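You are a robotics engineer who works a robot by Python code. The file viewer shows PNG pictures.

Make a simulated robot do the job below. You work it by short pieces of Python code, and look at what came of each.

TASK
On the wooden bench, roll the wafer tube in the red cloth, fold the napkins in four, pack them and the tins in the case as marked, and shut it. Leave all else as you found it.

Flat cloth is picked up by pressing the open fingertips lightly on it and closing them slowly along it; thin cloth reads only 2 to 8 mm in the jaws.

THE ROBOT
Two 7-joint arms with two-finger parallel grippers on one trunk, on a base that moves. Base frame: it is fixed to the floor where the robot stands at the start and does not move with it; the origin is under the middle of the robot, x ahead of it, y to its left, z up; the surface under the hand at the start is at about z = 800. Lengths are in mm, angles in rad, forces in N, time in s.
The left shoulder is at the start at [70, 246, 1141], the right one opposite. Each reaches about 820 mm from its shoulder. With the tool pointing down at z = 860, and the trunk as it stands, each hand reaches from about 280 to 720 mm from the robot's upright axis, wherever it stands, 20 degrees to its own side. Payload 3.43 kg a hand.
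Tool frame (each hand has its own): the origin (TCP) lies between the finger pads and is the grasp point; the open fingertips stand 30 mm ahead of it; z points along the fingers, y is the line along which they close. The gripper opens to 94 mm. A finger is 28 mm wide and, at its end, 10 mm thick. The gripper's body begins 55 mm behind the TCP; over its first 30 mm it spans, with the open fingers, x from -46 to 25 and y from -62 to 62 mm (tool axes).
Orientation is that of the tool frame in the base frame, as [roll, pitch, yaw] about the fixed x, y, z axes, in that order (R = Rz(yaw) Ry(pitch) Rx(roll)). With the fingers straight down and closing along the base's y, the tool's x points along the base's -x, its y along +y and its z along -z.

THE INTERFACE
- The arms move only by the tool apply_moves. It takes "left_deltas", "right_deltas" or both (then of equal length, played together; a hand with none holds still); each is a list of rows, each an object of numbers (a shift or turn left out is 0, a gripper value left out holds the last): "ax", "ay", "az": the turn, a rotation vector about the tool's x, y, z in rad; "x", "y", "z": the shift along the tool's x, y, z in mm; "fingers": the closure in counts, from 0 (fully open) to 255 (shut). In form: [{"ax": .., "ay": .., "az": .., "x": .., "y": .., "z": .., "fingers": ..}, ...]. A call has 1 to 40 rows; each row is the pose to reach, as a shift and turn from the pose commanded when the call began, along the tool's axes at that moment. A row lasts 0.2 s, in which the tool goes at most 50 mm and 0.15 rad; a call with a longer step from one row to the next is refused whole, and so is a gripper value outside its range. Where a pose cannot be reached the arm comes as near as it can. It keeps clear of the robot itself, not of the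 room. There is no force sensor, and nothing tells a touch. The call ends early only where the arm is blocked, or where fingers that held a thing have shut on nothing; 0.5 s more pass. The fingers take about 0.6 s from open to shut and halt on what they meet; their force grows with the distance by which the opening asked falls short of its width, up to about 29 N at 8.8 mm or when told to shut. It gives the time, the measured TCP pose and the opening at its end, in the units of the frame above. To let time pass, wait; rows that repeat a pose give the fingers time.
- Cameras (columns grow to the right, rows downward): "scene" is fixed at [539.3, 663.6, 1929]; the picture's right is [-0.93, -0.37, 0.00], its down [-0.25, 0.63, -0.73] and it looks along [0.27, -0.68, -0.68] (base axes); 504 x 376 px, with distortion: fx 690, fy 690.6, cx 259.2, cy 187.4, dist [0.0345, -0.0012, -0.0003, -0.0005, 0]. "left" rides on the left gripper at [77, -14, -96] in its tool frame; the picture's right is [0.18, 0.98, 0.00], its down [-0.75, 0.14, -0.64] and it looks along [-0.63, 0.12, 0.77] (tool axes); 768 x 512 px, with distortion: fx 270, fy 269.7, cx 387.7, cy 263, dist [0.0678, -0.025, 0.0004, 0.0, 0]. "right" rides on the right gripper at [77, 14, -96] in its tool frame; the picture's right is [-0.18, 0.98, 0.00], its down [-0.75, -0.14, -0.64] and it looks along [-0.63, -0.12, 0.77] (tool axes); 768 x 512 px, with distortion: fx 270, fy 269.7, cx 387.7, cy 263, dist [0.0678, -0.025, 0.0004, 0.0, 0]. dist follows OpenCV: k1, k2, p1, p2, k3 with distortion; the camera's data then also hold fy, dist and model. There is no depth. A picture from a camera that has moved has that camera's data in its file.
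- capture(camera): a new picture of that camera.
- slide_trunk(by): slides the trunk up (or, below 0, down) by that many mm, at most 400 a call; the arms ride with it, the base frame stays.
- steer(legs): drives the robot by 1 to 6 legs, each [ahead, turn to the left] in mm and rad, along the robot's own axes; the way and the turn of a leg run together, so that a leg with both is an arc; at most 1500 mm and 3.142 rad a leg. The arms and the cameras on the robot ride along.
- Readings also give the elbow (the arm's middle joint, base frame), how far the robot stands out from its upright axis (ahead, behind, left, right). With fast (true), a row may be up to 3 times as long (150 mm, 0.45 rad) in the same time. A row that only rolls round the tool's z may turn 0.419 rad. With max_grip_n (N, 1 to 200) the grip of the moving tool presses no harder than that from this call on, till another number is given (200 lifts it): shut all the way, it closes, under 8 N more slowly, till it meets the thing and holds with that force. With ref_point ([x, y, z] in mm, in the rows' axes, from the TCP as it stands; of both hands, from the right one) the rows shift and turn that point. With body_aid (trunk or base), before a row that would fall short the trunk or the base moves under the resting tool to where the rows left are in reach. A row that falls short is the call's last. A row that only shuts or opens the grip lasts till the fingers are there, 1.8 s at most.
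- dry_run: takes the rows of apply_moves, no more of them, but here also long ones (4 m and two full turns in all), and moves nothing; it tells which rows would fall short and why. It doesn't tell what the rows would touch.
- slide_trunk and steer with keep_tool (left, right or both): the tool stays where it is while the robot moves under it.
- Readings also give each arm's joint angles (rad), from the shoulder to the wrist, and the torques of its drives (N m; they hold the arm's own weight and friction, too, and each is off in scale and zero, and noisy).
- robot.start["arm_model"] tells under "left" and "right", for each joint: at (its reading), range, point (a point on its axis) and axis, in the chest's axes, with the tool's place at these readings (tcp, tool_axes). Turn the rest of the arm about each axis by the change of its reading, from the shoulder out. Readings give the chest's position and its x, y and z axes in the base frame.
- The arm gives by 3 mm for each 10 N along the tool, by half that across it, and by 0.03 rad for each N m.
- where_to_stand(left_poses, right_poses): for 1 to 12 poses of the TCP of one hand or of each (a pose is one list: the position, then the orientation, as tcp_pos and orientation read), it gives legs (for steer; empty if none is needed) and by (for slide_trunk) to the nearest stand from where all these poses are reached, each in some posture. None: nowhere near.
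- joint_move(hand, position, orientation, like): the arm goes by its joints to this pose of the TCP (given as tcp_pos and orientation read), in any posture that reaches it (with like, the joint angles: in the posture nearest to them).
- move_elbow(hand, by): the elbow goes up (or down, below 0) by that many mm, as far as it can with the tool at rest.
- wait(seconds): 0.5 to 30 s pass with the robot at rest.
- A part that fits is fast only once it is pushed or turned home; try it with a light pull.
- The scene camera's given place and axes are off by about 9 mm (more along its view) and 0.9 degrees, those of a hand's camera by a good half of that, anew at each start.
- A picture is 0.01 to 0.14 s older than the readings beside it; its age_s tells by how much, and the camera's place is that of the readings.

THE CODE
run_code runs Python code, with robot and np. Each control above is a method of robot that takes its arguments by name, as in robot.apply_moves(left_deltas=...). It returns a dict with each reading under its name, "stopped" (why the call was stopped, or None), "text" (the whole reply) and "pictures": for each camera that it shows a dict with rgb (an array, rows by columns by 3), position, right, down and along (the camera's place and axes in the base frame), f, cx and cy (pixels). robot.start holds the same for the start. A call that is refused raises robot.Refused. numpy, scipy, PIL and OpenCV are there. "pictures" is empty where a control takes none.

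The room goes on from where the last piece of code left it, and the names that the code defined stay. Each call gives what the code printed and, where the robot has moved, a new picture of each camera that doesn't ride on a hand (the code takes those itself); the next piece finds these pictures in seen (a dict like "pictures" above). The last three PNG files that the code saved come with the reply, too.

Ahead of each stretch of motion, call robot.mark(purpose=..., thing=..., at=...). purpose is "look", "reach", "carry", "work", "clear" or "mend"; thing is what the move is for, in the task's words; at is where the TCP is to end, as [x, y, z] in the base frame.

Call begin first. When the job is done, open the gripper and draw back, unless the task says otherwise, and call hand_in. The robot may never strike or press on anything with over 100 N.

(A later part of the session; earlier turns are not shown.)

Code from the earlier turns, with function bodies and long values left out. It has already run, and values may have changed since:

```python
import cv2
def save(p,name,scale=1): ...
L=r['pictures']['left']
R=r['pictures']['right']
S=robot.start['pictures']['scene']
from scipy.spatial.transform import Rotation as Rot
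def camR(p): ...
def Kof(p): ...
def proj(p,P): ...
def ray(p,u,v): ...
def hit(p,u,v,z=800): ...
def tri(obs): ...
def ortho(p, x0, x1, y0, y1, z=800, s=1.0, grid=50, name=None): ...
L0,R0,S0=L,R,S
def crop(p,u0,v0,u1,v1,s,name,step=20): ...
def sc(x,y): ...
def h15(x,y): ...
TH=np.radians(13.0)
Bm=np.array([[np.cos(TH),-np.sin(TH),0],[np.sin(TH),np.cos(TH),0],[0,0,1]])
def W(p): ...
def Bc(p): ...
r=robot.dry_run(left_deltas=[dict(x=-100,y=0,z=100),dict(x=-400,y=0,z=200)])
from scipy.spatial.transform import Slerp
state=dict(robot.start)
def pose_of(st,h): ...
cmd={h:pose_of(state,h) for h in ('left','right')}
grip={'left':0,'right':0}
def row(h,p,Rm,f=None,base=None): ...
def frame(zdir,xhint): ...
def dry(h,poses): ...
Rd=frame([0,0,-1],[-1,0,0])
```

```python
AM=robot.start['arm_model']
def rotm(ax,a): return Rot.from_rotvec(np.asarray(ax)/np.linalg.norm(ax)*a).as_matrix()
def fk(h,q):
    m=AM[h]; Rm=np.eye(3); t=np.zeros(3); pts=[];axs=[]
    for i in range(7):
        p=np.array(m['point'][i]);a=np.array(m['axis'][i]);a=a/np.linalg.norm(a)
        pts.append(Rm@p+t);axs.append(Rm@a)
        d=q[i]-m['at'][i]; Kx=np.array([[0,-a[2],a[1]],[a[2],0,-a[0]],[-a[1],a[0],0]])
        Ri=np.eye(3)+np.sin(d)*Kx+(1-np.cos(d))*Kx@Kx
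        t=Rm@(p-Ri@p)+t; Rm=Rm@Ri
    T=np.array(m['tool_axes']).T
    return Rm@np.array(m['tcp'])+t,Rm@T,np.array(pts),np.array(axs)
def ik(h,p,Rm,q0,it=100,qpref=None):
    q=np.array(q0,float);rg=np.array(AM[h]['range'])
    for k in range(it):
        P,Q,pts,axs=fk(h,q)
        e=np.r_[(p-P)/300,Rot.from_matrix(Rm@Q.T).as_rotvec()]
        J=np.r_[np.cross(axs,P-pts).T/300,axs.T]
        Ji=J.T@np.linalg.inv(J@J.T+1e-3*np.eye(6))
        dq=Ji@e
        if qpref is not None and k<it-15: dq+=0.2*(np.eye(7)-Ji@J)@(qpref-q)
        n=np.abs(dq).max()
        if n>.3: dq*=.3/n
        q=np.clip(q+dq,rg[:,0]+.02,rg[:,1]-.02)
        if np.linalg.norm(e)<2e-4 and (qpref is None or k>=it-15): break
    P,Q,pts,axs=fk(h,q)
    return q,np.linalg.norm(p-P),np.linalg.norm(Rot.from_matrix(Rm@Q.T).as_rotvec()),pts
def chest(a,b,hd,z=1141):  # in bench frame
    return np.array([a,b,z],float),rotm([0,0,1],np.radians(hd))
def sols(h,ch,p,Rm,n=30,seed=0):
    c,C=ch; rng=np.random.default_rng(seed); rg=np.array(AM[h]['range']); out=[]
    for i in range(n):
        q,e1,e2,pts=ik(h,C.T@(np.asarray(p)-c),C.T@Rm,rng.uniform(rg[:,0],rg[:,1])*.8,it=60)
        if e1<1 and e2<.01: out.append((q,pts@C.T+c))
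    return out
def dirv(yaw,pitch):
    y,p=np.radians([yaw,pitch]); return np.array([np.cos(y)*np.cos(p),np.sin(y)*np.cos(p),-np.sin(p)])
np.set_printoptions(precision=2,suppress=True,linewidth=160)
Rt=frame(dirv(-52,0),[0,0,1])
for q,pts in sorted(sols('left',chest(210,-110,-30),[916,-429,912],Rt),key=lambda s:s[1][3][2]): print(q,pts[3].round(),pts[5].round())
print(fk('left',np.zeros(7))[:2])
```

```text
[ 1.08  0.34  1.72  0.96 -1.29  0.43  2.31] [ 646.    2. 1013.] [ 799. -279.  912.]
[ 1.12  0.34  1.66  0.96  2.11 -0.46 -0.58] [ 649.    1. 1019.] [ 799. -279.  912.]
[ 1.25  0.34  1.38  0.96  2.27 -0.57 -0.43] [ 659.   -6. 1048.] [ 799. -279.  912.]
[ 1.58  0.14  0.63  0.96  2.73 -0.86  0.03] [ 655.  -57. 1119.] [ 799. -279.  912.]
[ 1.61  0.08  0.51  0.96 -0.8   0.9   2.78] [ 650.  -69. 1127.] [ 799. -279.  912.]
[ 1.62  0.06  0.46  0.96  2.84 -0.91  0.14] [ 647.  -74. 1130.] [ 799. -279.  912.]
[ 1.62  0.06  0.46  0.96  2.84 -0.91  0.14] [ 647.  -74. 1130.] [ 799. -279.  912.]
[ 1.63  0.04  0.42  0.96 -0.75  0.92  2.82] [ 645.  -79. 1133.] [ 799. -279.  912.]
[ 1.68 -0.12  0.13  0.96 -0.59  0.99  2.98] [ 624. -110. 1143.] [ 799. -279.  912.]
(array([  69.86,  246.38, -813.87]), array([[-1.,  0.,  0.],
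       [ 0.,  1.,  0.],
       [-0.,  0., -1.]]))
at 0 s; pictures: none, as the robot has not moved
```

```python
from scipy.interpolate import PchipInterpolator, CubicHermiteSpline
def upd(r,reset=False):
    state.update({k:v for k,v in r.items() if k not in('pictures',)})
    if reset or r.get('stopped'):
        for h in ('left','right'): cmd[h]=pose_of(state,h)
def cur(h):
    p,Rm=cmd[h]; return Bc(p),Bm.T@Rm
def meas(h):
    p,Rm=pose_of(state,h); return Bc(p),Bm.T@Rm
def rep():
    for h in ('left','right'):
        p,Rm=meas(h); print(h,'p',p.round(1),'cmd',cur(h)[0].round(1),'z',Rm[:,2].round(2),'x',Rm[:,0].round(2),'gap',state[h+'_finger_gap'],'q',np.round(state[h+'_joint angles'],2),'elb',Bc(state[h+'_elbow']).round())
    x,y,hd=state['robot x, y, heading']; print('t',state['t'],'base',Bc([x,y,0])[:2].round(),round(np.degrees(hd)-13,1),'chest',Bc(state['chest position']).round(),'stopped',state['stopped'])
def gapc(mm): return float(np.clip((94-mm)/94*255,0,255))
def spline(ts,P):
    P=np.array(P,float)
    if len(ts)>2: d=PchipInterpolator(ts,P,axis=0).derivative()(ts)
    else: d=np.zeros_like(P)
    d[0]=0.4*(P[1]-P[0])/(ts[1]-ts[0]); d[-1]=0.25*(P[-1]-P[-2])/(ts[-1]-ts[-2])
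    return CubicHermiteSpline(ts,P,d,axis=0)
def plan(keys,v=36,w=0.115,n=None):
    # keys: {hand:[(p,R,gap or None),...]} bench frame ; returns {hand:[(p,R,counts)]}
    K={}
    for h,ks in keys.items():
        p,Rm=cur(h); f=grip[h]; o=[(p,Rm,f)]
        for k in ks:
            p=p if k[0] is None else np.array(k[0],float); Rm=Rm if k[1] is None else k[1]
            f=f if len(k)<3 or k[2] is None else gapc(k[2]); o.append((p,Rm,f))
        K[h]=o
    m=len(next(iter(K.values())))-1
    vs=np.broadcast_to(v,(m,))
    N=[]
    for i in range(m):
        x=1
        for o in K.values():
            x=max(x,np.linalg.norm(o[i+1][0]-o[i][0])/vs[i],np.linalg.norm(Rot.from_matrix(o[i][1].T@o[i+1][1]).as_rotvec())/w)
        N.append(max(int(np.ceil(x-1e-6)),(n[i] if n is not None and n[i] else 1)))
    for tries in range(60):
        ts=np.r_[0,np.cumsum(N)]; T=np.arange(1,ts[-1]+1); out={}; bad=None
        for h,o in K.items():
            P=spline(ts,[k[0] for k in o])(T)
            Rs_=Slerp(ts,Rot.from_matrix([k[1] for k in o]))(T).as_matrix()
            F=np.interp(T,ts,[k[2] for k in o])
            out[h]=list(zip(P,Rs_,F))
            st=np.linalg.norm(np.diff(np.r_[[o[0][0]],P],axis=0),axis=1)
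            if st.max()>49: bad=np.searchsorted(ts,T[st.argmax()])-1
        if bad is None: return out
        N[bad]+=1
def rows_of(pl,i0,i1):
    return {h+'_deltas':[row(h,W(p),Bm@Rm,f) for p,Rm,f in o[i0:i1]] for h,o in pl.items()}
def check(pl):
    n=len(next(iter(pl.values()))); s=int(np.ceil(n/40))
    q={h:o[::-1][::s][::-1] for h,o in pl.items()}
    t=robot.dry_run(**rows_of(q,0,40))['text']; print(n,'rows:',t); return 'every row' in t
def run(pl,**kw):
    n=len(next(iter(pl.values()))); parts=int(np.ceil(n/40)); sz=int(np.ceil(n/parts))
    for i in range(0,n,sz):
        r=robot.apply_moves(**rows_of(pl,i,i+sz),**kw)
        for h,o in pl.items():
            p,Rm,f=o[min(i+sz,n)-1]; cmd[h]=(W(p),Bm@Rm); grip[h]=f
        upd(r); globals()['last']=r
        if r['stopped'] or 'short' in r['text']:
            print('!!',r['stopped'],r['text'][:600]); upd(r,True); return False
    return True
def mark(purpose,thing,at): robot.mark(purpose=purpose,thing=thing,at=[float(round(x)) for x in W(at)])
def cap(c):
    p=dict(robot.capture(camera=c)['pictures'][c])
    return tob(p)
def tob(p):
    p=dict(p)
    for k in ('position','right','down','along'): p[k]=Bc(p[k])
    return p
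mark('reach','wafer tube',[610,-306,1103])
r=robot.steer(legs=[[202,float(np.radians(-27))]]); upd(r,True); print(r['text']); rep()
L=cap('left');R=cap('right');L1,R1=L,R
save(L,'l.png',1.5);save(R,'r.png',1.5)
ortho(L,300,1050,-800,200,s=1.3,name='o.png');
```

```text
t: 2.5
left_tcp_pos: [660.3, -162.8, 1103.9]
left_orientation: [-3.14, 0.002, 2.665]
left_finger_gap: 94.0
left_joint angles: [2.637, 0.346, 0.71, 1.74, -0.173, -1.489, 1.204]
left_joint torques: [11.63, 0.35, 4.44, -6.18, 0.04, 0.06, -0.01]
left_elbow: [540.9, 140.0, 1374.0]
right_tcp_pos: [400.2, -523.7, 1072.7]
right_orientation: [-3.142, 0.004, 2.663]
right_finger_gap: 94.0
right_joint angles: [2.96, -0.297, -0.403, 2.094, 0.735, -1.204, -0.251]
right_joint torques: [10.58, 0.34, -2.09, -6.68, 0.1, -0.06, -0.03]
right_elbow: [243.0, -267.0, 1412.0]
trunk travel left (down, up): [-721.0, 119.0]
robot x, y, heading: [193.0, -44.6, -0.483]
stands out: [530.0, 270.0, 400.0, 390.0]
chest position: [191.5, -45.6, 1141.0]
chest axes: [[0.8879, -0.46, 0.0005], [0.46, 0.8879, -0.0003], [-0.0003, 0.0005, 1.0]]
left p [ 606.8 -307.2 1103.9] cmd [ 606.8 -307.2 1103.9] z [ 0. -0. -1.] x [-0.76  0.65 -0.  ] gap 94.0 q [ 2.64  0.35  0.71  1.74 -0.17 -1.49  1.2 ] elb [ 559.   15. 1374.]
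right p [ 272.1 -600.3 1072.7] cmd [ 272.1 -600.3 1072.7] z [ 0. -0. -1.] x [-0.76  0.65 -0.  ] gap 94.0 q [ 2.96 -0.3  -0.4   2.09  0.74 -1.2  -0.25] elb [ 177. -315. 1412.]
t 2.5 base [178. -87.] -40.7 chest [ 176.  -88. 1141.] stopped None
at 2 s; pictures: scene, l.png, r.png, o.png
```

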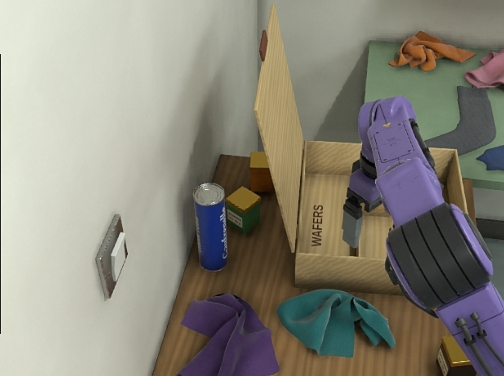

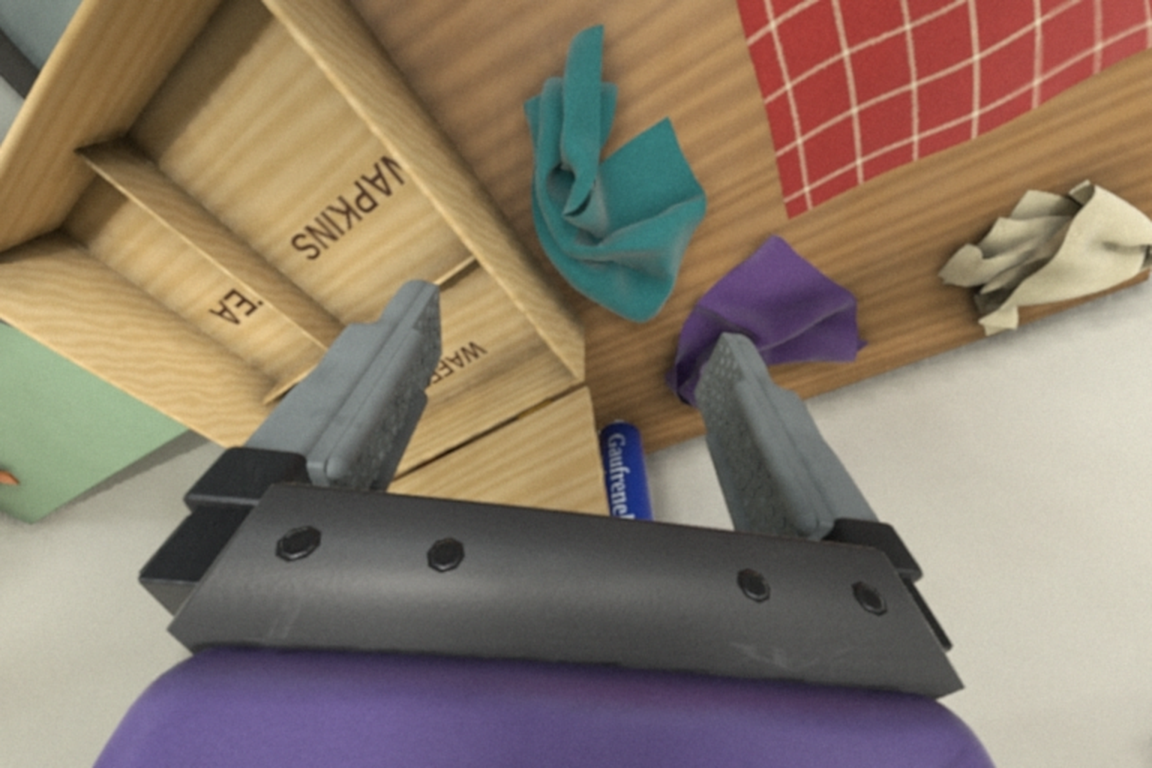

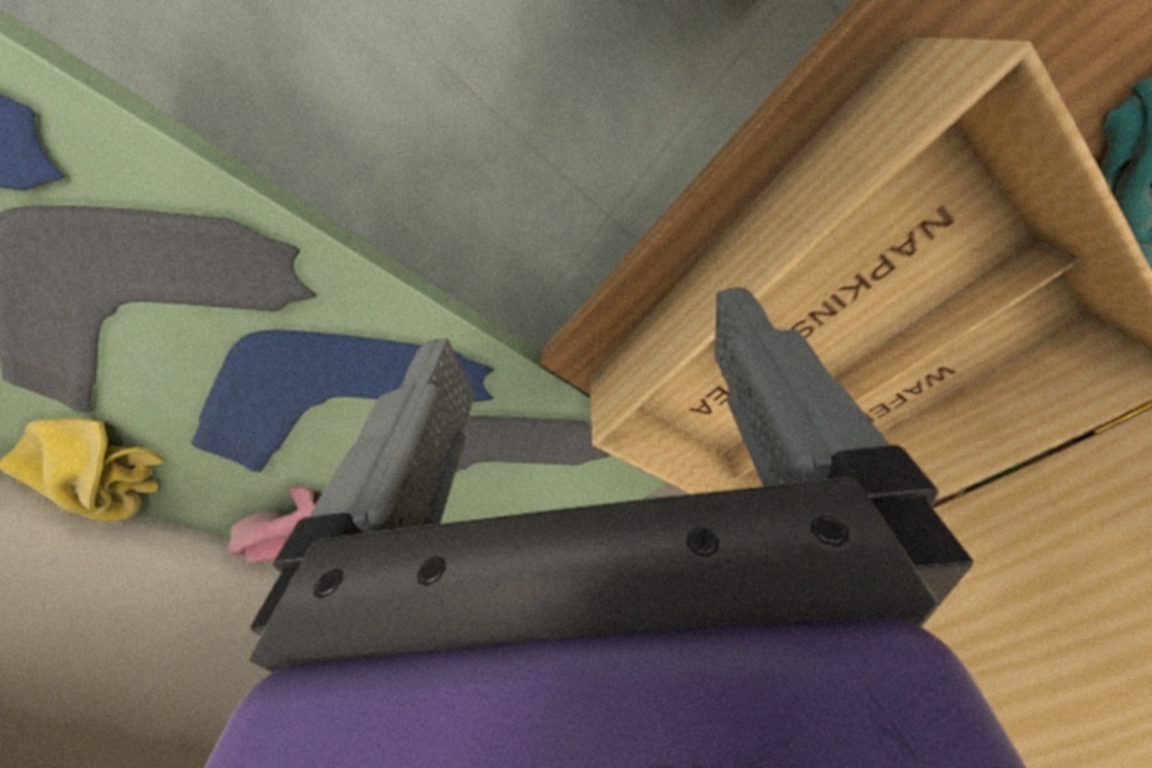

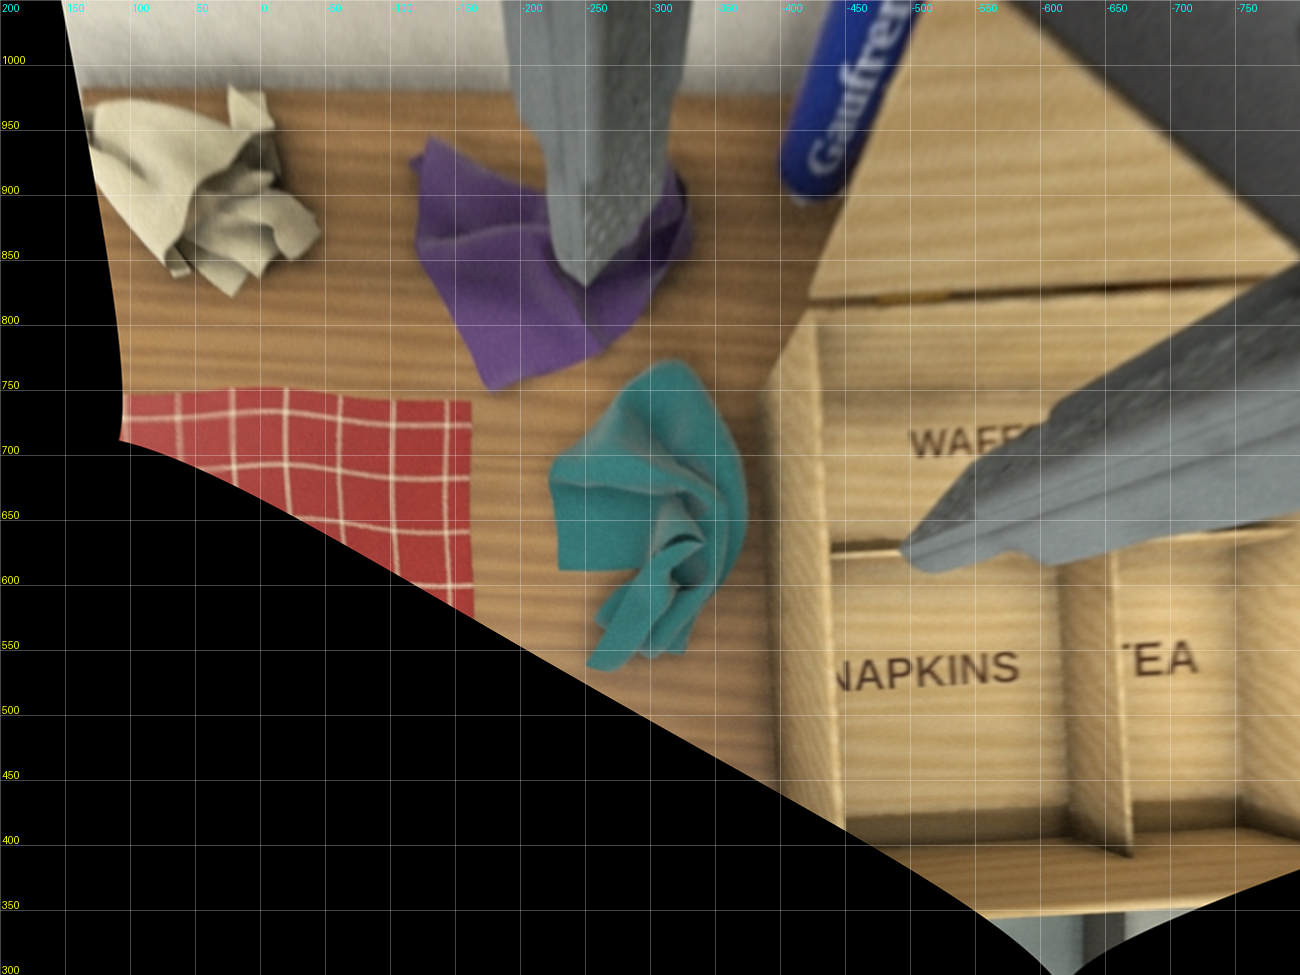

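```python
def chest_now():
    return Bc(state['chest position']), Bm.T@np.array(state['chest axes']).T
print(np.array(state['chest axes']), state['robot x, y, heading'])
```

```text
[[ 0.89 -0.46  0.  ]
 [ 0.46  0.89 -0.  ]
 [-0.    0.    1.  ]] [193.0, -44.6, -0.483]
at 2 s; pictures: none, as the robot has not moved
```

```python
def chest_now():
    C=np.array(state['chest axes']); hd=state['robot x, y, heading'][2]
    if abs(C[0,1]-np.sin(hd))<abs(C[1,0]-np.sin(hd)): C=C.T
    return Bc(state['chest position']), Bm.T@C
def sim(pl,h,q0=None,ch=None,every=4,show=True):
    c,C=ch or chest_now(); q=np.array(state[h+'_joint angles'] if q0 is None else q0)
    for i,(p,Rm,f) in enumerate(pl[h]):
        q,e1,e2,pts=ik(h,C.T@(p-c),C.T@Rm,q,it=30)
        if show and (i%every==0 or i==len(pl[h])-1): print(i,p.round(),q.round(2),(pts[3]@C.T+c).round(),round(e1,1),round(e2,2))
    return q
def tool(yaw,pitch,roll):
    # z along dirv(yaw,pitch); roll 0: camera (x) on top / far side
    z=dirv(yaw,pitch); x=dirv(yaw,pitch-90)
    return frame(z,x)@rotm([0,0,1],np.radians(roll))
tube=np.array([918,-429,912.]); d=dirv(-52,0)
for s in (1,-1):
    pl=plan({'left':[([735,-245,1010],tool(-46,45,90*s)),(tube-d*125+[0,0,12],tool(-52,0,0))]})
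    check(pl); sim(pl,'left')
```

```text
30 rows: every row is in reach
0 [ 611. -305. 1101.] [ 2.66  0.38  0.68  1.79 -0.21 -1.4   1.25] [ 559.   27. 1376.] 0.0 0.0
4 [ 639. -287. 1081.] [ 2.79  0.47  0.51  1.98 -0.41 -1.    1.45] [ 554.   71. 1380.] 0.0 0.0
8 [ 678. -264. 1052.] [ 2.9   0.45  0.27  2.14 -0.63 -0.54  1.68] [ 535.   87. 1391.] 0.0 0.0
12 [ 718. -248. 1023.] [ 2.9   0.15  0.03  2.24 -0.72  0.03  1.91] [ 492.   24. 1412.] 0.0 0.0
16 [ 751. -249.  997.] [ 2.75  0.12 -0.06  2.22 -0.64  0.41  1.97] [ 518.   -7. 1395.] 0.0 0.0
20 [ 786. -273.  969.] [ 2.52  0.42  0.01  2.07 -0.74  0.65  2.02] [ 602.   30. 1338.] 0.0 0.0
24 [ 818. -305.  943.] [ 2.2   0.62  0.22  1.88 -0.87  0.87  2.17] [ 654.   42. 1260.] 0.0 0.0
28 [ 839. -328.  926.] [ 1.92  0.65  0.43  1.7  -0.97  1.14  2.37] [ 674.   29. 1196.] 0.0 0.0
29 [ 841. -330.  924.] [ 1.86  0.65  0.48  1.67 -0.98  1.21  2.42] [ 675.   26. 1184.] 0.0 0.0
32 rows: every row is in reach
0 [ 611. -305. 1101.] [ 2.64  0.35  0.72  1.77 -0.25 -1.47  1.14] [ 559.   18. 1374.] 0.0 0.0
4 [ 636. -289. 1083.] [ 2.65  0.45  0.73  1.93 -0.61 -1.36  0.88] [ 570.   41. 1369.] 0.0 0.0
8 [ 672. -268. 1057.] [ 2.64  0.62  0.67  2.11 -1.06 -1.21  0.62] [ 593.   81. 1347.] 0.0 0.0
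12 [ 710. -250. 1029.] [ 2.61  0.85  0.58  2.24 -1.56 -1.07  0.31] [ 618.  131. 1303.] 0.0 0.0
16 [ 742. -246. 1004.] [ 2.53  1.01  0.5   2.25 -2.01 -0.91 -0.02] [ 632.  160. 1262.] 0.0 0.0
20 [ 775. -263.  978.] [ 2.33  0.92  0.51  2.18 -2.48 -0.99  0.02] [ 649.  125. 1251.] 0.0 0.0
24 [ 807. -293.  952.] [ 2.12  0.79  0.51  2.01 -2.84 -1.08  0.05] [ 665.   76. 1232.] 5.7 0.04
28 [ 831. -320.  932.] [ 2.1  -0.08 -0.1   1.81 -2.84 -1.37  0.83] [ 577. -131. 1262.] 0.5 0.0
31 [ 841. -330.  924.] [ 1.97 -0.14 -0.21  1.67 -2.84 -1.56  0.75] [ 578. -150. 1225.] 0.0 0.0
at 2 s; pictures: scene
```

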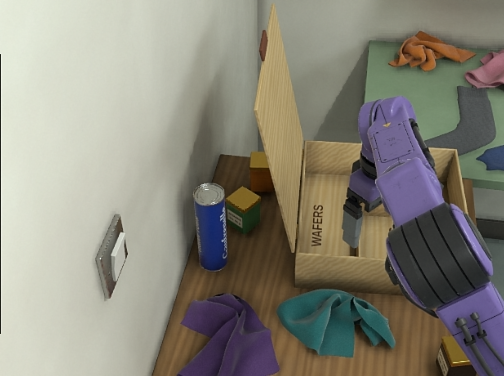

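```python
def boxpts(x,y,z,n=4):
    g=np.stack(np.meshgrid(np.linspace(*x,n),np.linspace(*y,n),np.linspace(*z,n)),-1).reshape(-1,3); return g
def handpts(h,gap):
    s=-14 if h=='left' else 14
    ang=np.linspace(0,2*np.pi,12,endpoint=False)
    cyl=np.array([[48*np.cos(a)-(8 if z>-130 else 0),48*np.sin(a)*(1.25 if z>-120 else 1),z] for a in ang for z in (-95,-115,-140,-165,-190,-230)])
    return {'fing':np.r_[boxpts((-14,14),(gap/2,gap/2+10),(0,30),3),boxpts((-14,14),(-gap/2-10,-gap/2),(0,30),3),boxpts((-14,14),(gap/2,gap/2+16),(-55,0),3),boxpts((-14,14),(-gap/2-16,-gap/2),(-55,0),3)],
      'body':np.r_[boxpts((-46,25),(-62,62),(-85,-55),6),cyl],'cam':boxpts((30,102),(s-30,s+30),(-135,-82),4)}
def dbox(P,c,Rm,hs):
    q=np.abs((P-c)@Rm)-hs
    return np.linalg.norm(np.maximum(q,0),axis=1)+np.minimum(q.max(1),0)
CY=np.radians(3.0); CR=rotm([0,0,1],CY); C0=np.array([391.,-400.,800.])  # case near-left corner
def Cs(p): return C0+np.asarray(p,float)@CR.T   # case coords: u depth, v (neg = right), z above bench
lid_ang=103.
def obstacles():
    o={}
    o['caseL']=(Cs([175,-3,56]),CR,np.array([175,3,56]));o['caseR']=(Cs([175,-349,56]),CR,np.array([175,3,56]))
    o['caseF']=(Cs([3,-176,56]),CR,np.array([3,176,56]));o['caseB']=(Cs([347,-176,56]),CR,np.array([3,176,56]))
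    o['div1']=(Cs([224,-176,32]),CR,np.array([3,176,32]));o['div2']=(Cs([112,-213,32]),CR,np.array([112,3,32]))
    a=np.radians(lid_ang); u=np.array([-np.cos(a),0,np.sin(a)]); n=np.array([np.sin(a),0,np.cos(a)])
    o['lid']=(Cs(np.array([352,-176,113])+u*175+n*3),CR@np.stack([u,np.cross(n,u),n],1),np.array([175,176,3]))
    o['wall']=(np.array([1080.,0,1000]),np.eye(3),np.array([100,2000,1000]))
    o['bench']=(np.array([666.,-322,780]),np.eye(3),np.array([314,458,20]))
    o.update(extra); return o
extra={'oolong':(np.array([426.,-230,838]),rotm([0,0,1],np.radians(17)),np.array([28,28,38]))}
def clear(pl,lim=25,skip=()):
    res={}; O=obstacles()
    for h,o in pl.items():
        for i,(p,Rm,f) in enumerate(o):
            for part,pts in handpts(h,94-f/255*94).items():
                P=p+pts@Rm.T
                for k,b in O.items():
                    if k in skip: continue
                    d=dbox(P,*b).min()
                    if d<res.get((h,part,k),(lim,0))[0]: res[(h,part,k)]=(round(float(d),1),i)
    if len(pl)==2:
        from scipy.spatial.distance import cdist
        ds=[cdist(*[pl[h][i][0]+np.concatenate(list(handpts(h,94-pl[h][i][2]/255*94).values()))@pl[h][i][1].T for h in pl]).min() for i in range(len(pl['left']))]
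        res['hands']=(round(float(min(ds))),int(np.argmin(ds)))
    print('clear',res); return res
pl=plan({'left':[([735,-235,1015],tool(-46,45,90)),(tube-d*125+[0,0,12],tool(-52,0,0))]},w=0.13)
res=clear(pl,60)
if min(v[0] for v in res.values())>15 and check(pl):
    mark('reach','wafer tube',tube); run(pl); rep()
    L=cap('left');L2=L;save(L,'l.png',1.5)
```

```text
clear {('left', 'fing', 'lid'): (35.4, 23), ('left', 'fing', 'caseL'): (48.1, 25), ('left', 'fing', 'caseB'): (48.1, 25), ('left', 'body', 'lid'): (55.5, 25), ('left', 'body', 'caseL'): (59.1, 25), ('left', 'body', 'caseB'): (59.1, 25)}
26 rows: every row is in reach
left p [ 841.  -330.5  922.9] cmd [ 841.  -330.5  924. ] z [ 0.61 -0.79  0.  ] x [-0. -0.  1.] gap 94.0 q [ 1.85  0.67  0.5   1.67 -0.99  1.19  2.4 ] elb [ 676.   31. 1180.]
right p [ 272.3 -600.6 1072.4] cmd [ 272.1 -600.3 1072.7] z [ 0. -0. -1.] x [-0.76  0.65 -0.  ] gap 94.0 q [ 2.96 -0.3  -0.4   2.09  0.74 -1.21 -0.25] elb [ 177. -315. 1412.]
t 8.1 base [178. -87.] -40.7 chest [ 177.  -88. 1141.] stopped None
at 8 s; pictures: scene, l.png
```

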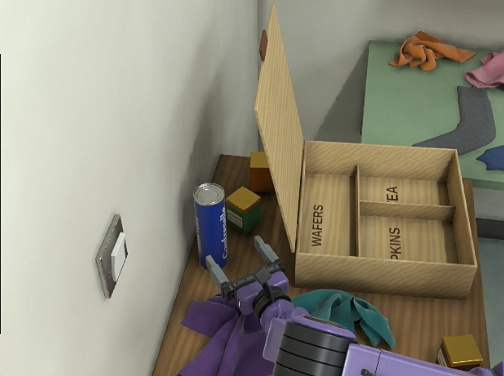

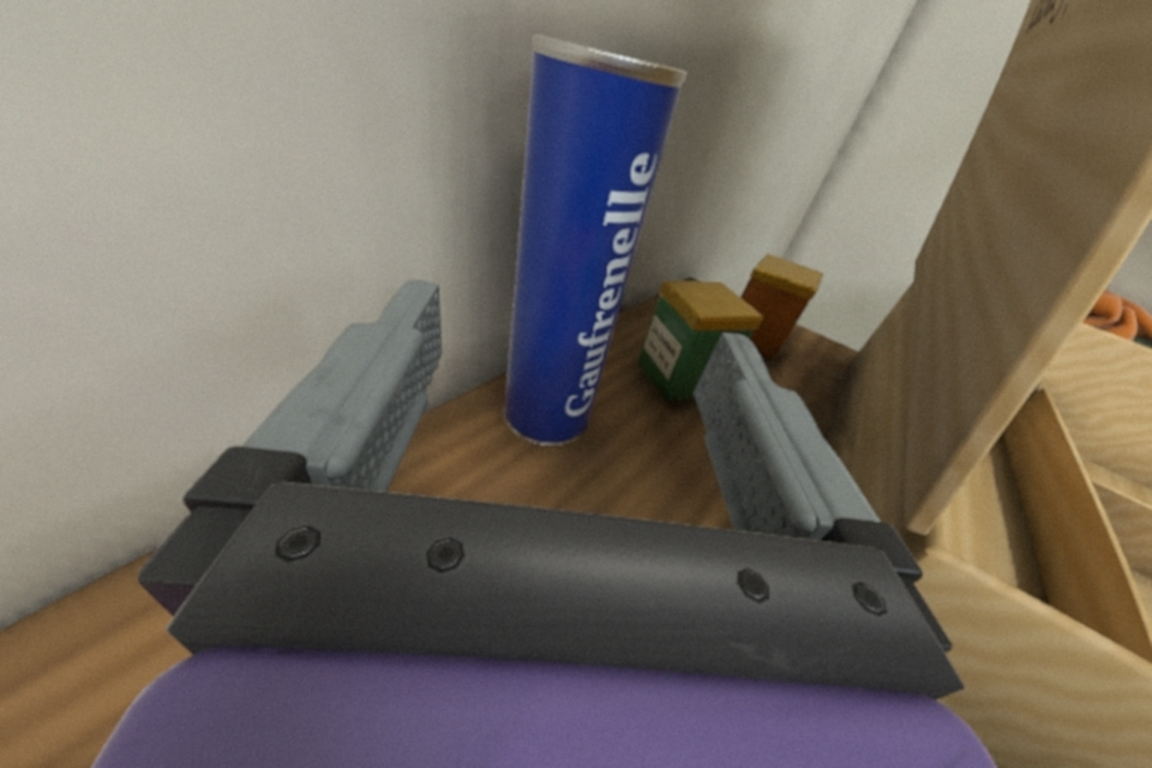

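```python
def azi(p,a):
    r_=ray(p,*h15(*a)); return np.degrees(np.arctan2(r_[1],r_[0]))
print(L['position'])
print([round(azi(L,a),2) for a in [(534,55),(523,200),(513,320),(507,410)]],[round(azi(L,a),2) for a in [(680,90),(649,200),(613,320),(589,415)]])
fb=hit(L,*h15(545,445)); print('front',fb)
a1=azi(L,(523,200));a2=azi(L,(649,200)); half=np.radians(abs(a1-a2)/2); df=np.linalg.norm((fb-L['position'])[:2])
D=df/(1-np.sin(half)); am=np.radians((a1+a2)/2); c=L['position'][:2]+D*np.array([np.cos(am),np.sin(am)]); print('c',c,'r',D*np.sin(half))
r_=ray(L,*h15(533,37)); print('top',L['position'][2]+r_[2]/np.linalg.norm(r_[:2])*D*np.cos(half))
Sb=tob(S0)
print('green',[hit(L,*h15(*a),z=877) for a in [(661,282),(720,282),(762,316),(697,317)]],hit(L,*h15(676,407)),hit(L,*h15(640,366)))
print('orange',[hit(L,*h15(*a),z=877) for a in [(768,256),(823,273),(813,287),(753,269)]],hit(L,*h15(772,360)))
crop(L,410,150,570,290,7,'c.png',10);
```

```text
[ 793.88 -245.68  999.7 ]
[np.float64(-47.37), np.float64(-47.42), np.float64(-47.41), np.float64(-47.77)] [np.float64(-63.46), np.float64(-63.39), np.float64(-62.94), np.float64(-63.23)]
front [ 896.96 -399.07  800.  ]
c [ 915.73 -422.35] r 29.80371500559123
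top 997.8165179640697
green [array([ 909.16, -533.37,  877.  ]), array([ 879.51, -582.55,  877.  ]), array([ 833.76, -553.91,  877.  ]), array([ 864.96, -506.28,  877.  ])] [ 852.74 -507.93  800.  ] [ 902.35 -532.46  800.  ]
orange [array([ 875.09, -698.14,  877.  ]), array([ 823.39, -710.47,  877.  ]), array([ 821.16, -659.4 ,  877.  ]), array([ 872.14, -644.04,  877.  ])] [ 818.27 -655.73  800.  ]
at 8 s; pictures: c.png
```

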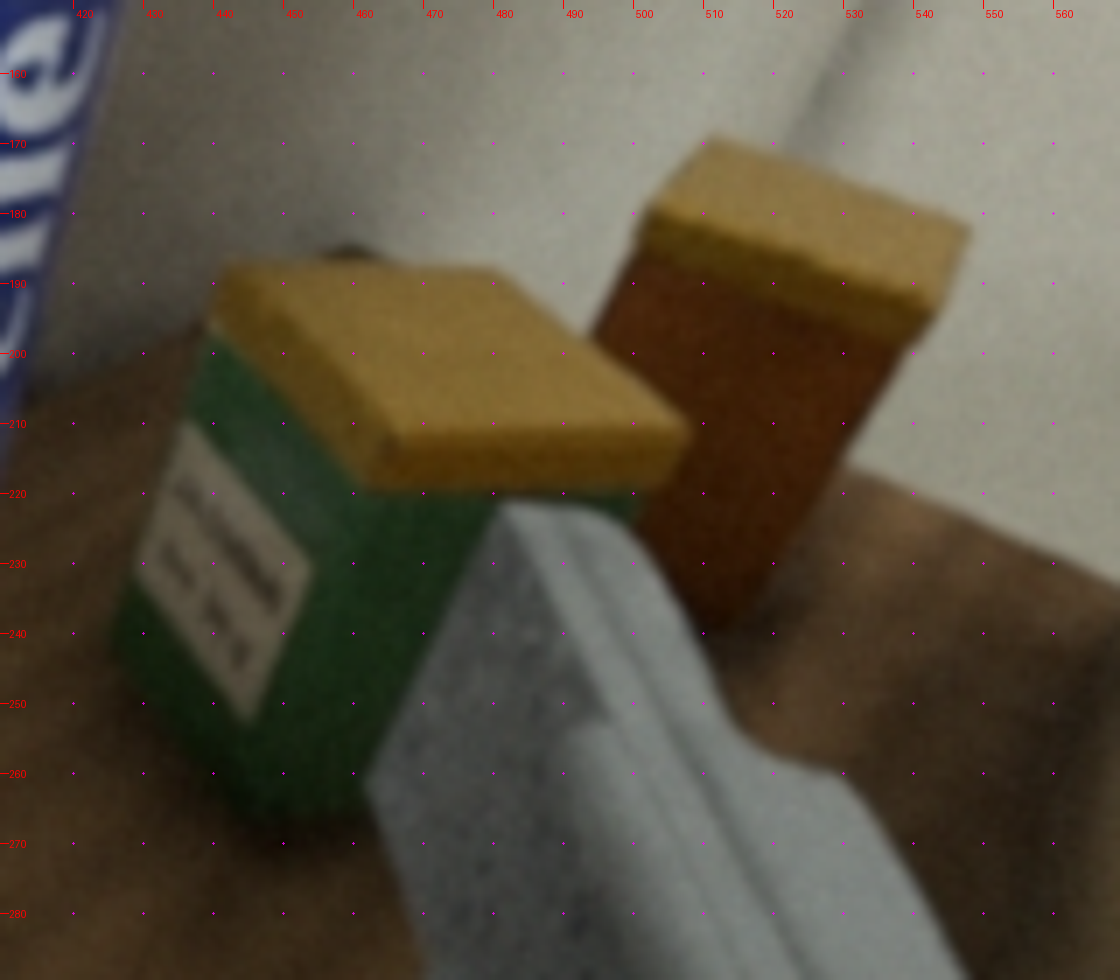

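```python
print('wall',[hit(L,*h15(*a)) for a in [(0,630),(150,553),(500,375)]])
tube=np.array([916,-423,905.])
g=tube-d*9
pl=plan({'left':[(g-d*50+[0,0,3],None,78),(g,None,78)]},v=[30,16])
clear(pl,30)
if check(pl):
    mark('reach','wafer tube',g); run(pl)
    L=cap('left');save(L,'l.png',1.5)
    run(plan({'left':[(None,None,0)]}),max_grip_n=10); rep()
```

```text
wall [array([ 972.28, -184.04,  800.  ]), array([ 971.14, -228.46,  800.  ]), array([ 969.46, -427.52,  800.  ])]
clear {('left', 'fing', 'wall'): (12.5, 6)}
7 rows: every row is in reach
left p [ 910.4 -416.2  904.3] cmd [ 910.5 -415.9  905. ] z [ 0.61 -0.79 -0.  ] x [-0. -0.  1.] gap 61.4 q [ 1.6   0.39  0.61  1.07 -0.92  0.92  2.7 ] elb [ 660.  -52. 1125.]
right p [ 272.  -600.7 1072.3] cmd [ 272.1 -600.3 1072.7] z [ 0. -0. -1.] x [-0.76  0.65 -0.  ] gap 94.0 q [ 2.96 -0.3  -0.4   2.09  0.74 -1.21 -0.25] elb [ 177. -315. 1412.]
t 11.5 base [178. -87.] -40.7 chest [ 176.  -88. 1141.] stopped None
at 12 s; pictures: scene, l.png
```

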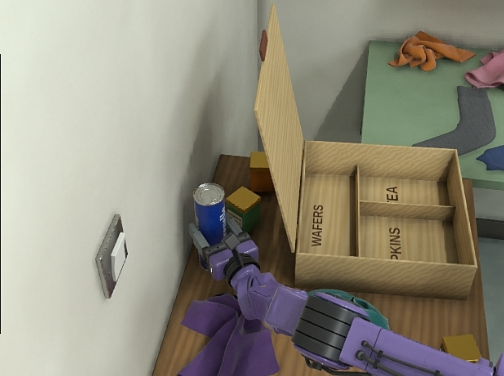

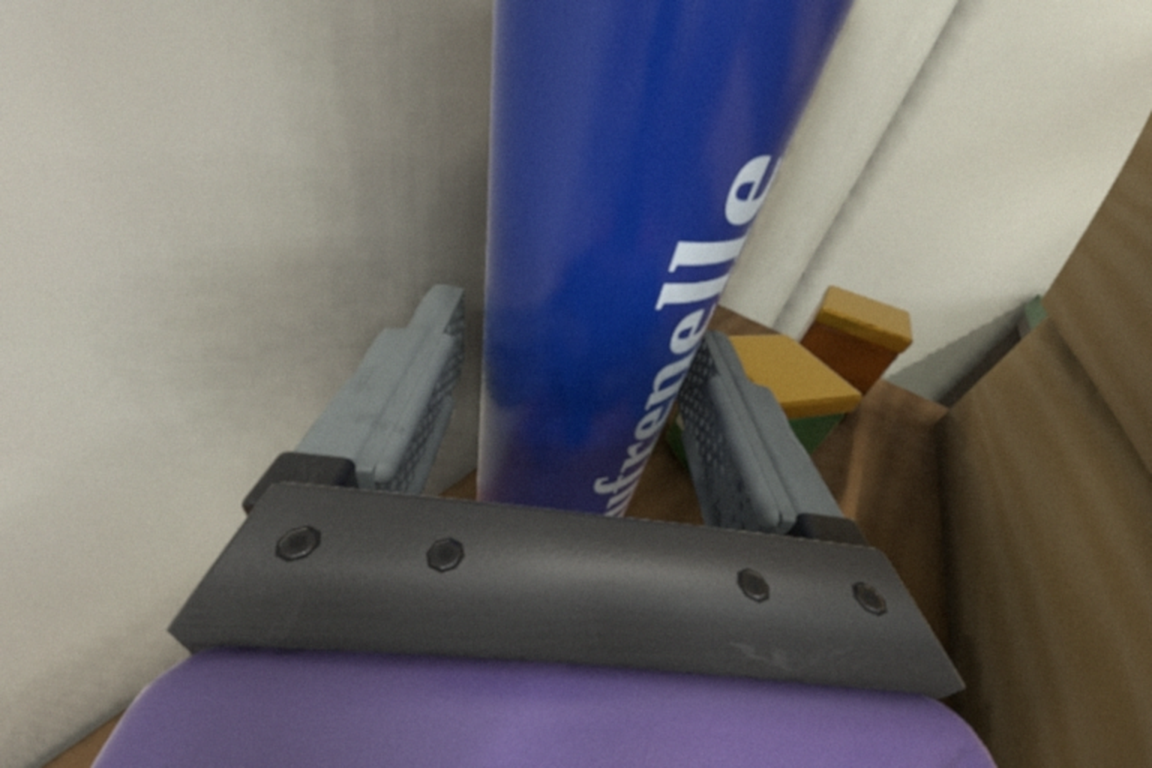

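```python
pl=plan({'left':[(g+[0,0,28]-d*18,None),(g-d*125+[0,0,80],tool(-52,8,8)),([700,-280,1015],tool(-52,50,45)),([570,-335,1000],tool(-52,90,80))]},v=[14,32,38,38],w=0.125)
clear(pl,45); sim(pl,'left')
# tube clearance
O=obstacles(); print({k:round(min(dbox(np.array([p+Rm@[s,0,9] for s in np.linspace(-105,95,9)]),*b).min()-32 for p,Rm,f in pl['left'])) for k,b in O.items()})
check(pl)
```

```text
clear {('left', 'body', 'lid'): (32.7, 4)}
0 [ 908. -413.  912.] [ 1.63  0.41  0.61  1.11 -0.9   0.93  2.67] [ 662.  -47. 1133.] 0.0 0.0
4 [ 872. -360.  961.] [ 1.94  0.62  0.52  1.58 -0.81  0.95  2.42] [ 671.   19. 1205.] 0.0 0.0
8 [ 800. -302.  997.] [ 2.41  0.69  0.26  2.03 -0.5   0.73  2.1 ] [ 637.   78. 1291.] 0.0 0.0
12 [ 733. -283. 1013.] [ 2.75  0.31  0.1   2.2  -0.08  0.31  2.05] [ 544.   33. 1386.] 0.0 0.0
16 [ 663. -288. 1013.] [ 2.87  0.01  0.18  2.17  0.1  -0.21  2.15] [ 467.  -16. 1412.] 0.0 0.0
20 [ 589. -324. 1003.] [ 2.79 -0.12  0.36  1.96  0.18 -0.73  2.26] [ 454.  -61. 1400.] 0.0 0.0
22 [ 570. -335. 1000.] [ 2.7  -0.16  0.41  1.82  0.22 -1.    2.28] [ 463.  -84. 1386.] 0.0 0.0
{'caseL': 47, 'caseR': 311, 'caseF': 103, 'caseB': 88, 'div1': 111, 'div2': 204, 'lid': -3, 'wall': 34, 'bench': -25, 'oolong': 149}
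23 rows: every row is in reach
at 12 s; pictures: scene
```

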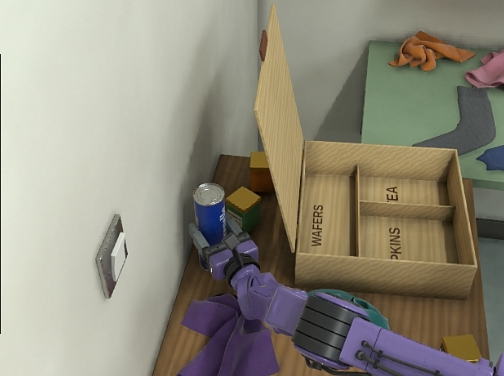

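```python
pl=plan({'left':[(g+[0,0,28]-d*18,None),([828,-290,980],tool(-52,5,4)),([705,-225,1010],tool(-52,45,40)),([565,-300,1000],tool(-52,90,80))]},v=[14,32,38,38],w=0.125)
clear(pl,45)
O=obstacles(); cl={k:round(min(dbox(np.array([p+Rm@[s,0,9] for s in np.linspace(-105,95,9)]),*b).min()-32 for p,Rm,f in pl['left'])) for k,b in O.items()};print(cl)
if cl['lid']>20 and check(pl):
    mark('carry','wafer tube',[549,-15,842]); 
    if run(pl):
        rep()
        r=robot.steer(legs=[[-90,float(np.radians(40.7))]]); upd(r,True); rep()
        L=cap('left');R=cap('right');L3,R3=L,R
        save(L,'l.png',1.5);save(R,'r.png',1.5)
        ortho(L,300,1000,-450,250,s=1.5,name='o.png')
```

```text
clear {('left', 'body', 'lid'): (34.8, 3)}
{'caseL': 50, 'caseR': 312, 'caseF': 102, 'caseB': 98, 'div1': 125, 'div2': 234, 'lid': 44, 'wall': 34, 'bench': -25, 'oolong': 129}
25 rows: every row is in reach
left p [ 564.8 -300.   999.6] cmd [ 565. -300. 1000.] z [-0. -0. -1.] x [-0.67 -0.74  0.  ] gap 61.4 q [ 2.76 -0.06  0.43  1.96  0.11 -0.95  2.31] elb [ 472.  -54. 1398.]
right p [ 272.2 -600.6 1072.4] cmd [ 272.1 -600.3 1072.7] z [ 0. -0. -1.] x [-0.76  0.65 -0.  ] gap 94.0 q [ 2.96 -0.3  -0.4   2.09  0.74 -1.2  -0.25] elb [ 177. -315. 1412.]
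t 17.1 base [178. -87.] -40.7 chest [ 177.  -88. 1141.] stopped None
left p [526.6  30.4 999.9] cmd [526.6  30.4 999.9] z [-0.  0. -1.] x [-0.04 -1.   -0.  ] gap 61.4 q [ 2.76 -0.06  0.43  1.96  0.11 -0.96  2.32] elb [ 297.  158. 1398.]
right p [ 494.8 -388.  1072.3] cmd [ 494.8 -388.  1072.3] z [ 0. -0. -1.] x [-1.    0.01 -0.  ] gap 94.0 q [ 2.96 -0.3  -0.4   2.1   0.73 -1.2  -0.25] elb [ 238. -231. 1412.]
t 19.9 base [ 93. -56.] -0.3 chest [  92.  -56. 1141.] stopped None
at 20 s; pictures: scene, l.png, r.png, o.png
```

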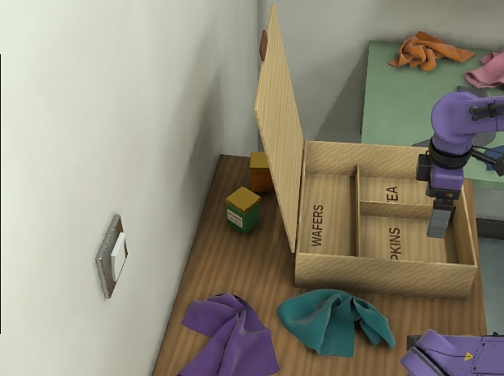

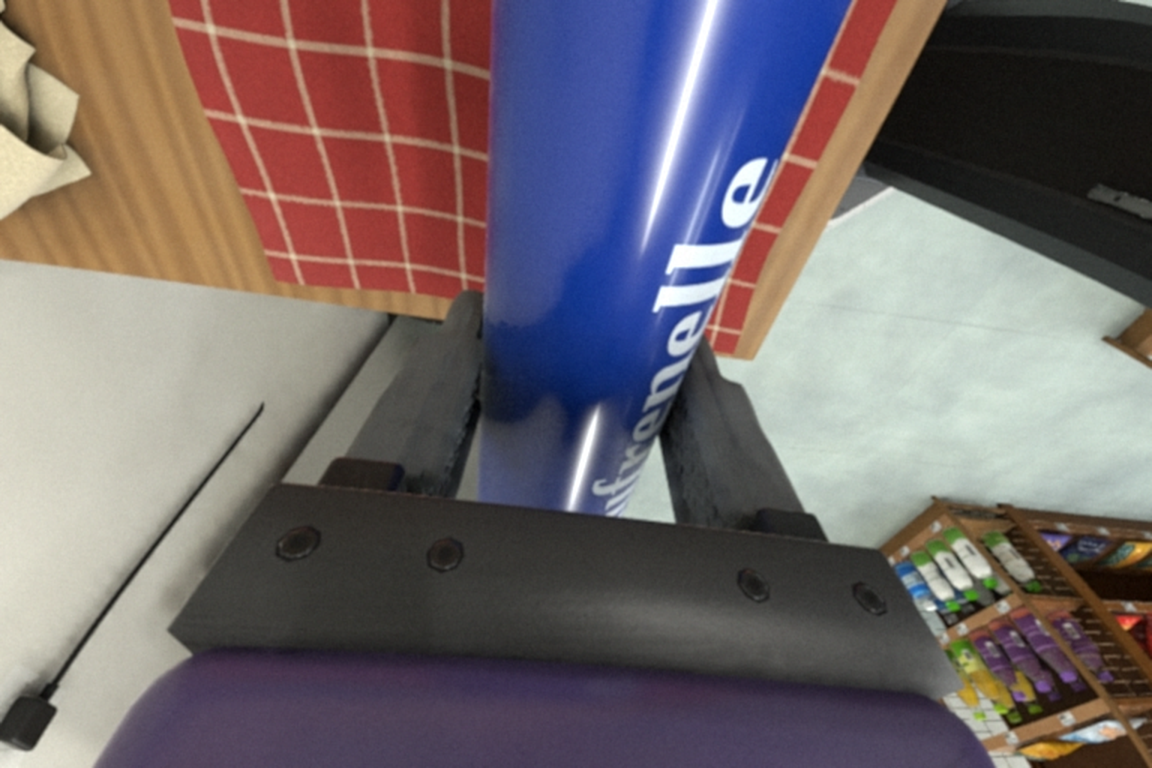

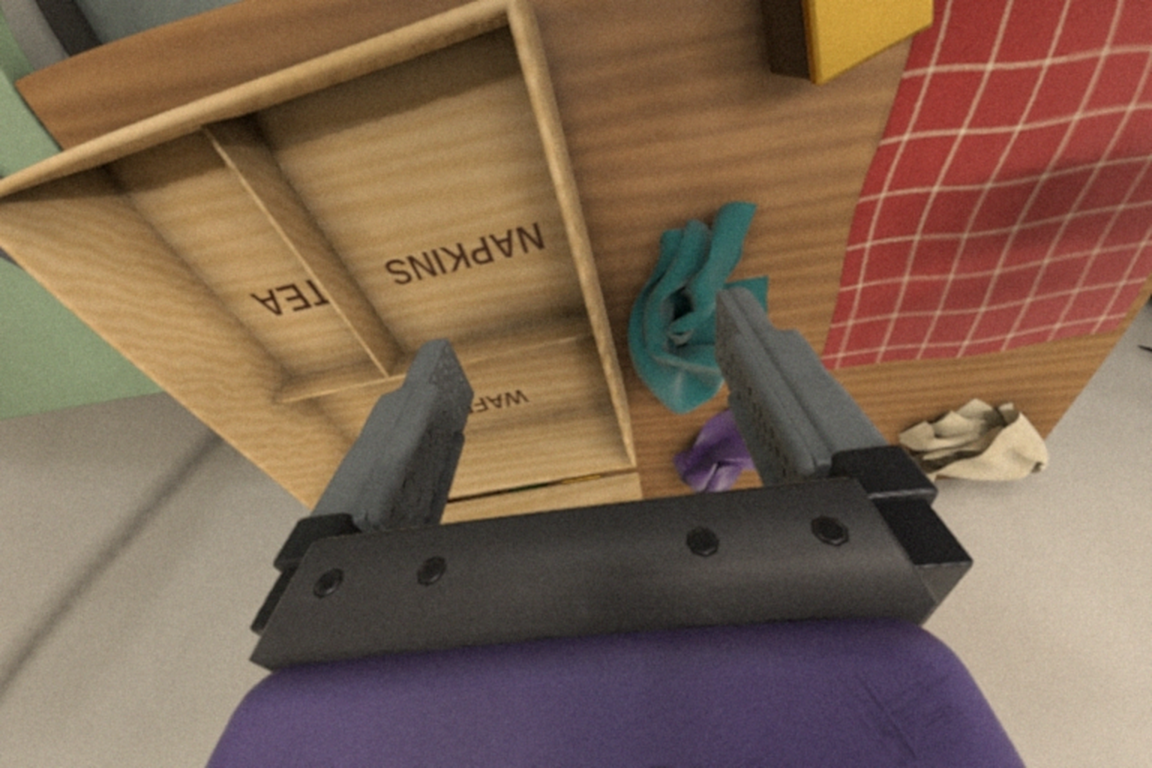

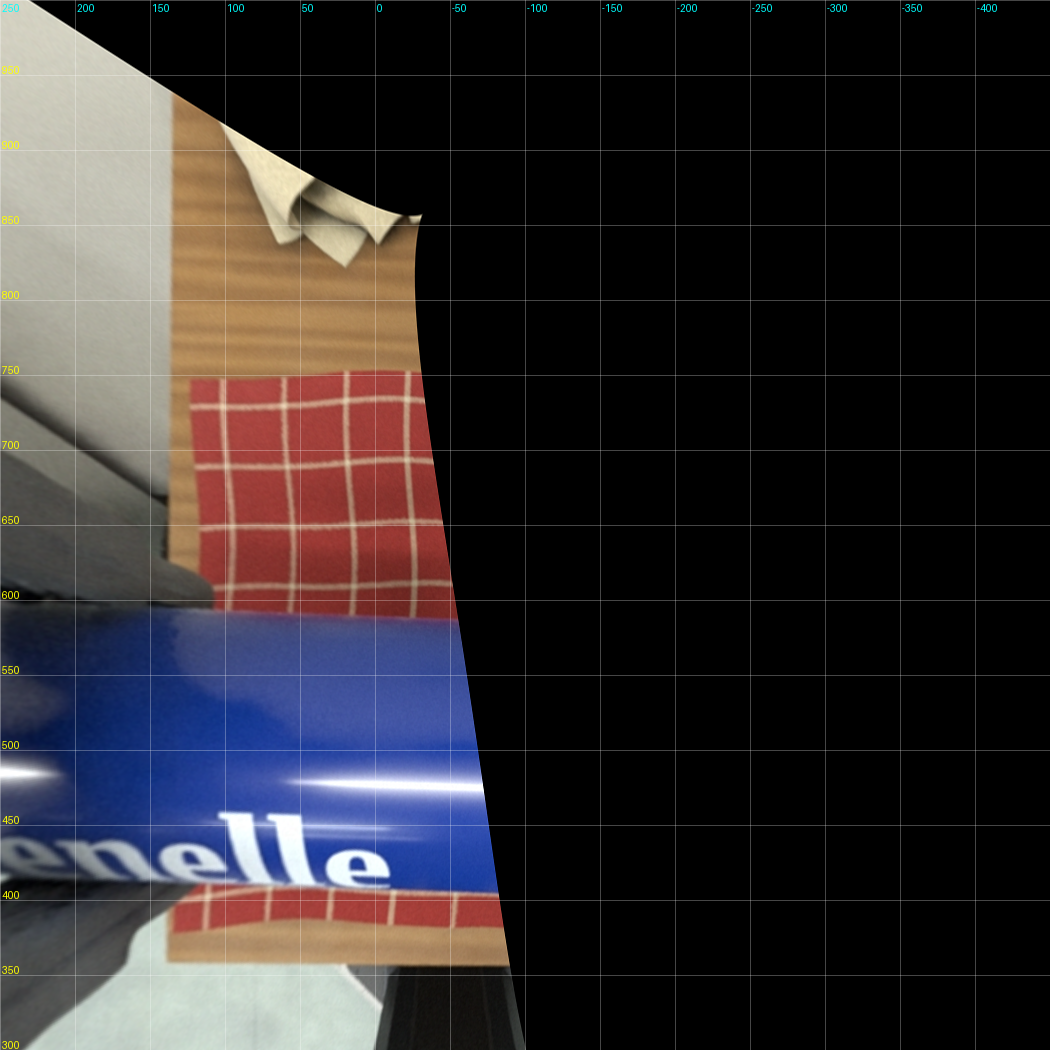

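```python
p,Rm=meas('left')
def tang(a):
    r_=Rm.T@ray(L,*h15(*a)); return np.degrees(np.arctan2(r_[1],r_[2]))
A1=[tang(a) for a in [(491,100),(485,300),(480,480)]];A2=[tang(a) for a in [(848,10),(780,160),(720,295),(630,510)]]
print(np.round(A1,2),np.round(A2,2))
c=Rm.T@(L['position']-p); half=np.radians((np.mean(A2)-np.mean(A1))/2); mid=np.radians((np.mean(A2)+np.mean(A1))/2)
print(c,c[1:]+31/np.sin(half)*np.array([np.sin(mid),np.cos(mid)]))
# dense check of the cloth's height from two views
def matchz(P1,P2,x0,x1,y0,y1,zs):
    for z in zs:
        A=np.array(ortho(P1,x0,x1,y0,y1,z=z,s=1,grid=0)).astype(np.float32)[...,1];B=np.array(ortho(P2,x0,x1,y0,y1,z=z,s=1,grid=0)).astype(np.float32)[...,1]
        sh,resp=cv2.phaseCorrelate(A,B,cv2.createHanningWindow(A.shape[::-1],cv2.CV_32F)); print(z,np.round(sh,1),round(resp,2))
L0b,R0b=tob(L0),tob(R0)
matchz(L0b,L3,620,760,-20,130,(795,800,805)); matchz(R0b,R3,560,760,-150,30,(795,800,805));matchz(L0b,R3,560,760,-150,30,(795,800,805))
ortho(R,300,1000,-800,250,s=1.3,name='o.png');
```

```text
[-9.11 -9.19 -8.82] [24.23 24.15 24.24 25.15]
[ 76.74 -15.14 -96.75] [-0.72  9.89]
795 [-3.7  2.3] 0.56
800 [-2.2  0.8] 0.75
805 [-1.  -0.2] 0.78
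795 [-1.1 -0.4] 0.46
800 [-1.2 -4.2] 0.39
805 [-2.1 -6.2] 0.33
795 [-1.5  0.5] 0.4
800 [3.  1.6] 0.41
805 [8.  1.6] 0.42
at 20 s; pictures: o.png
```

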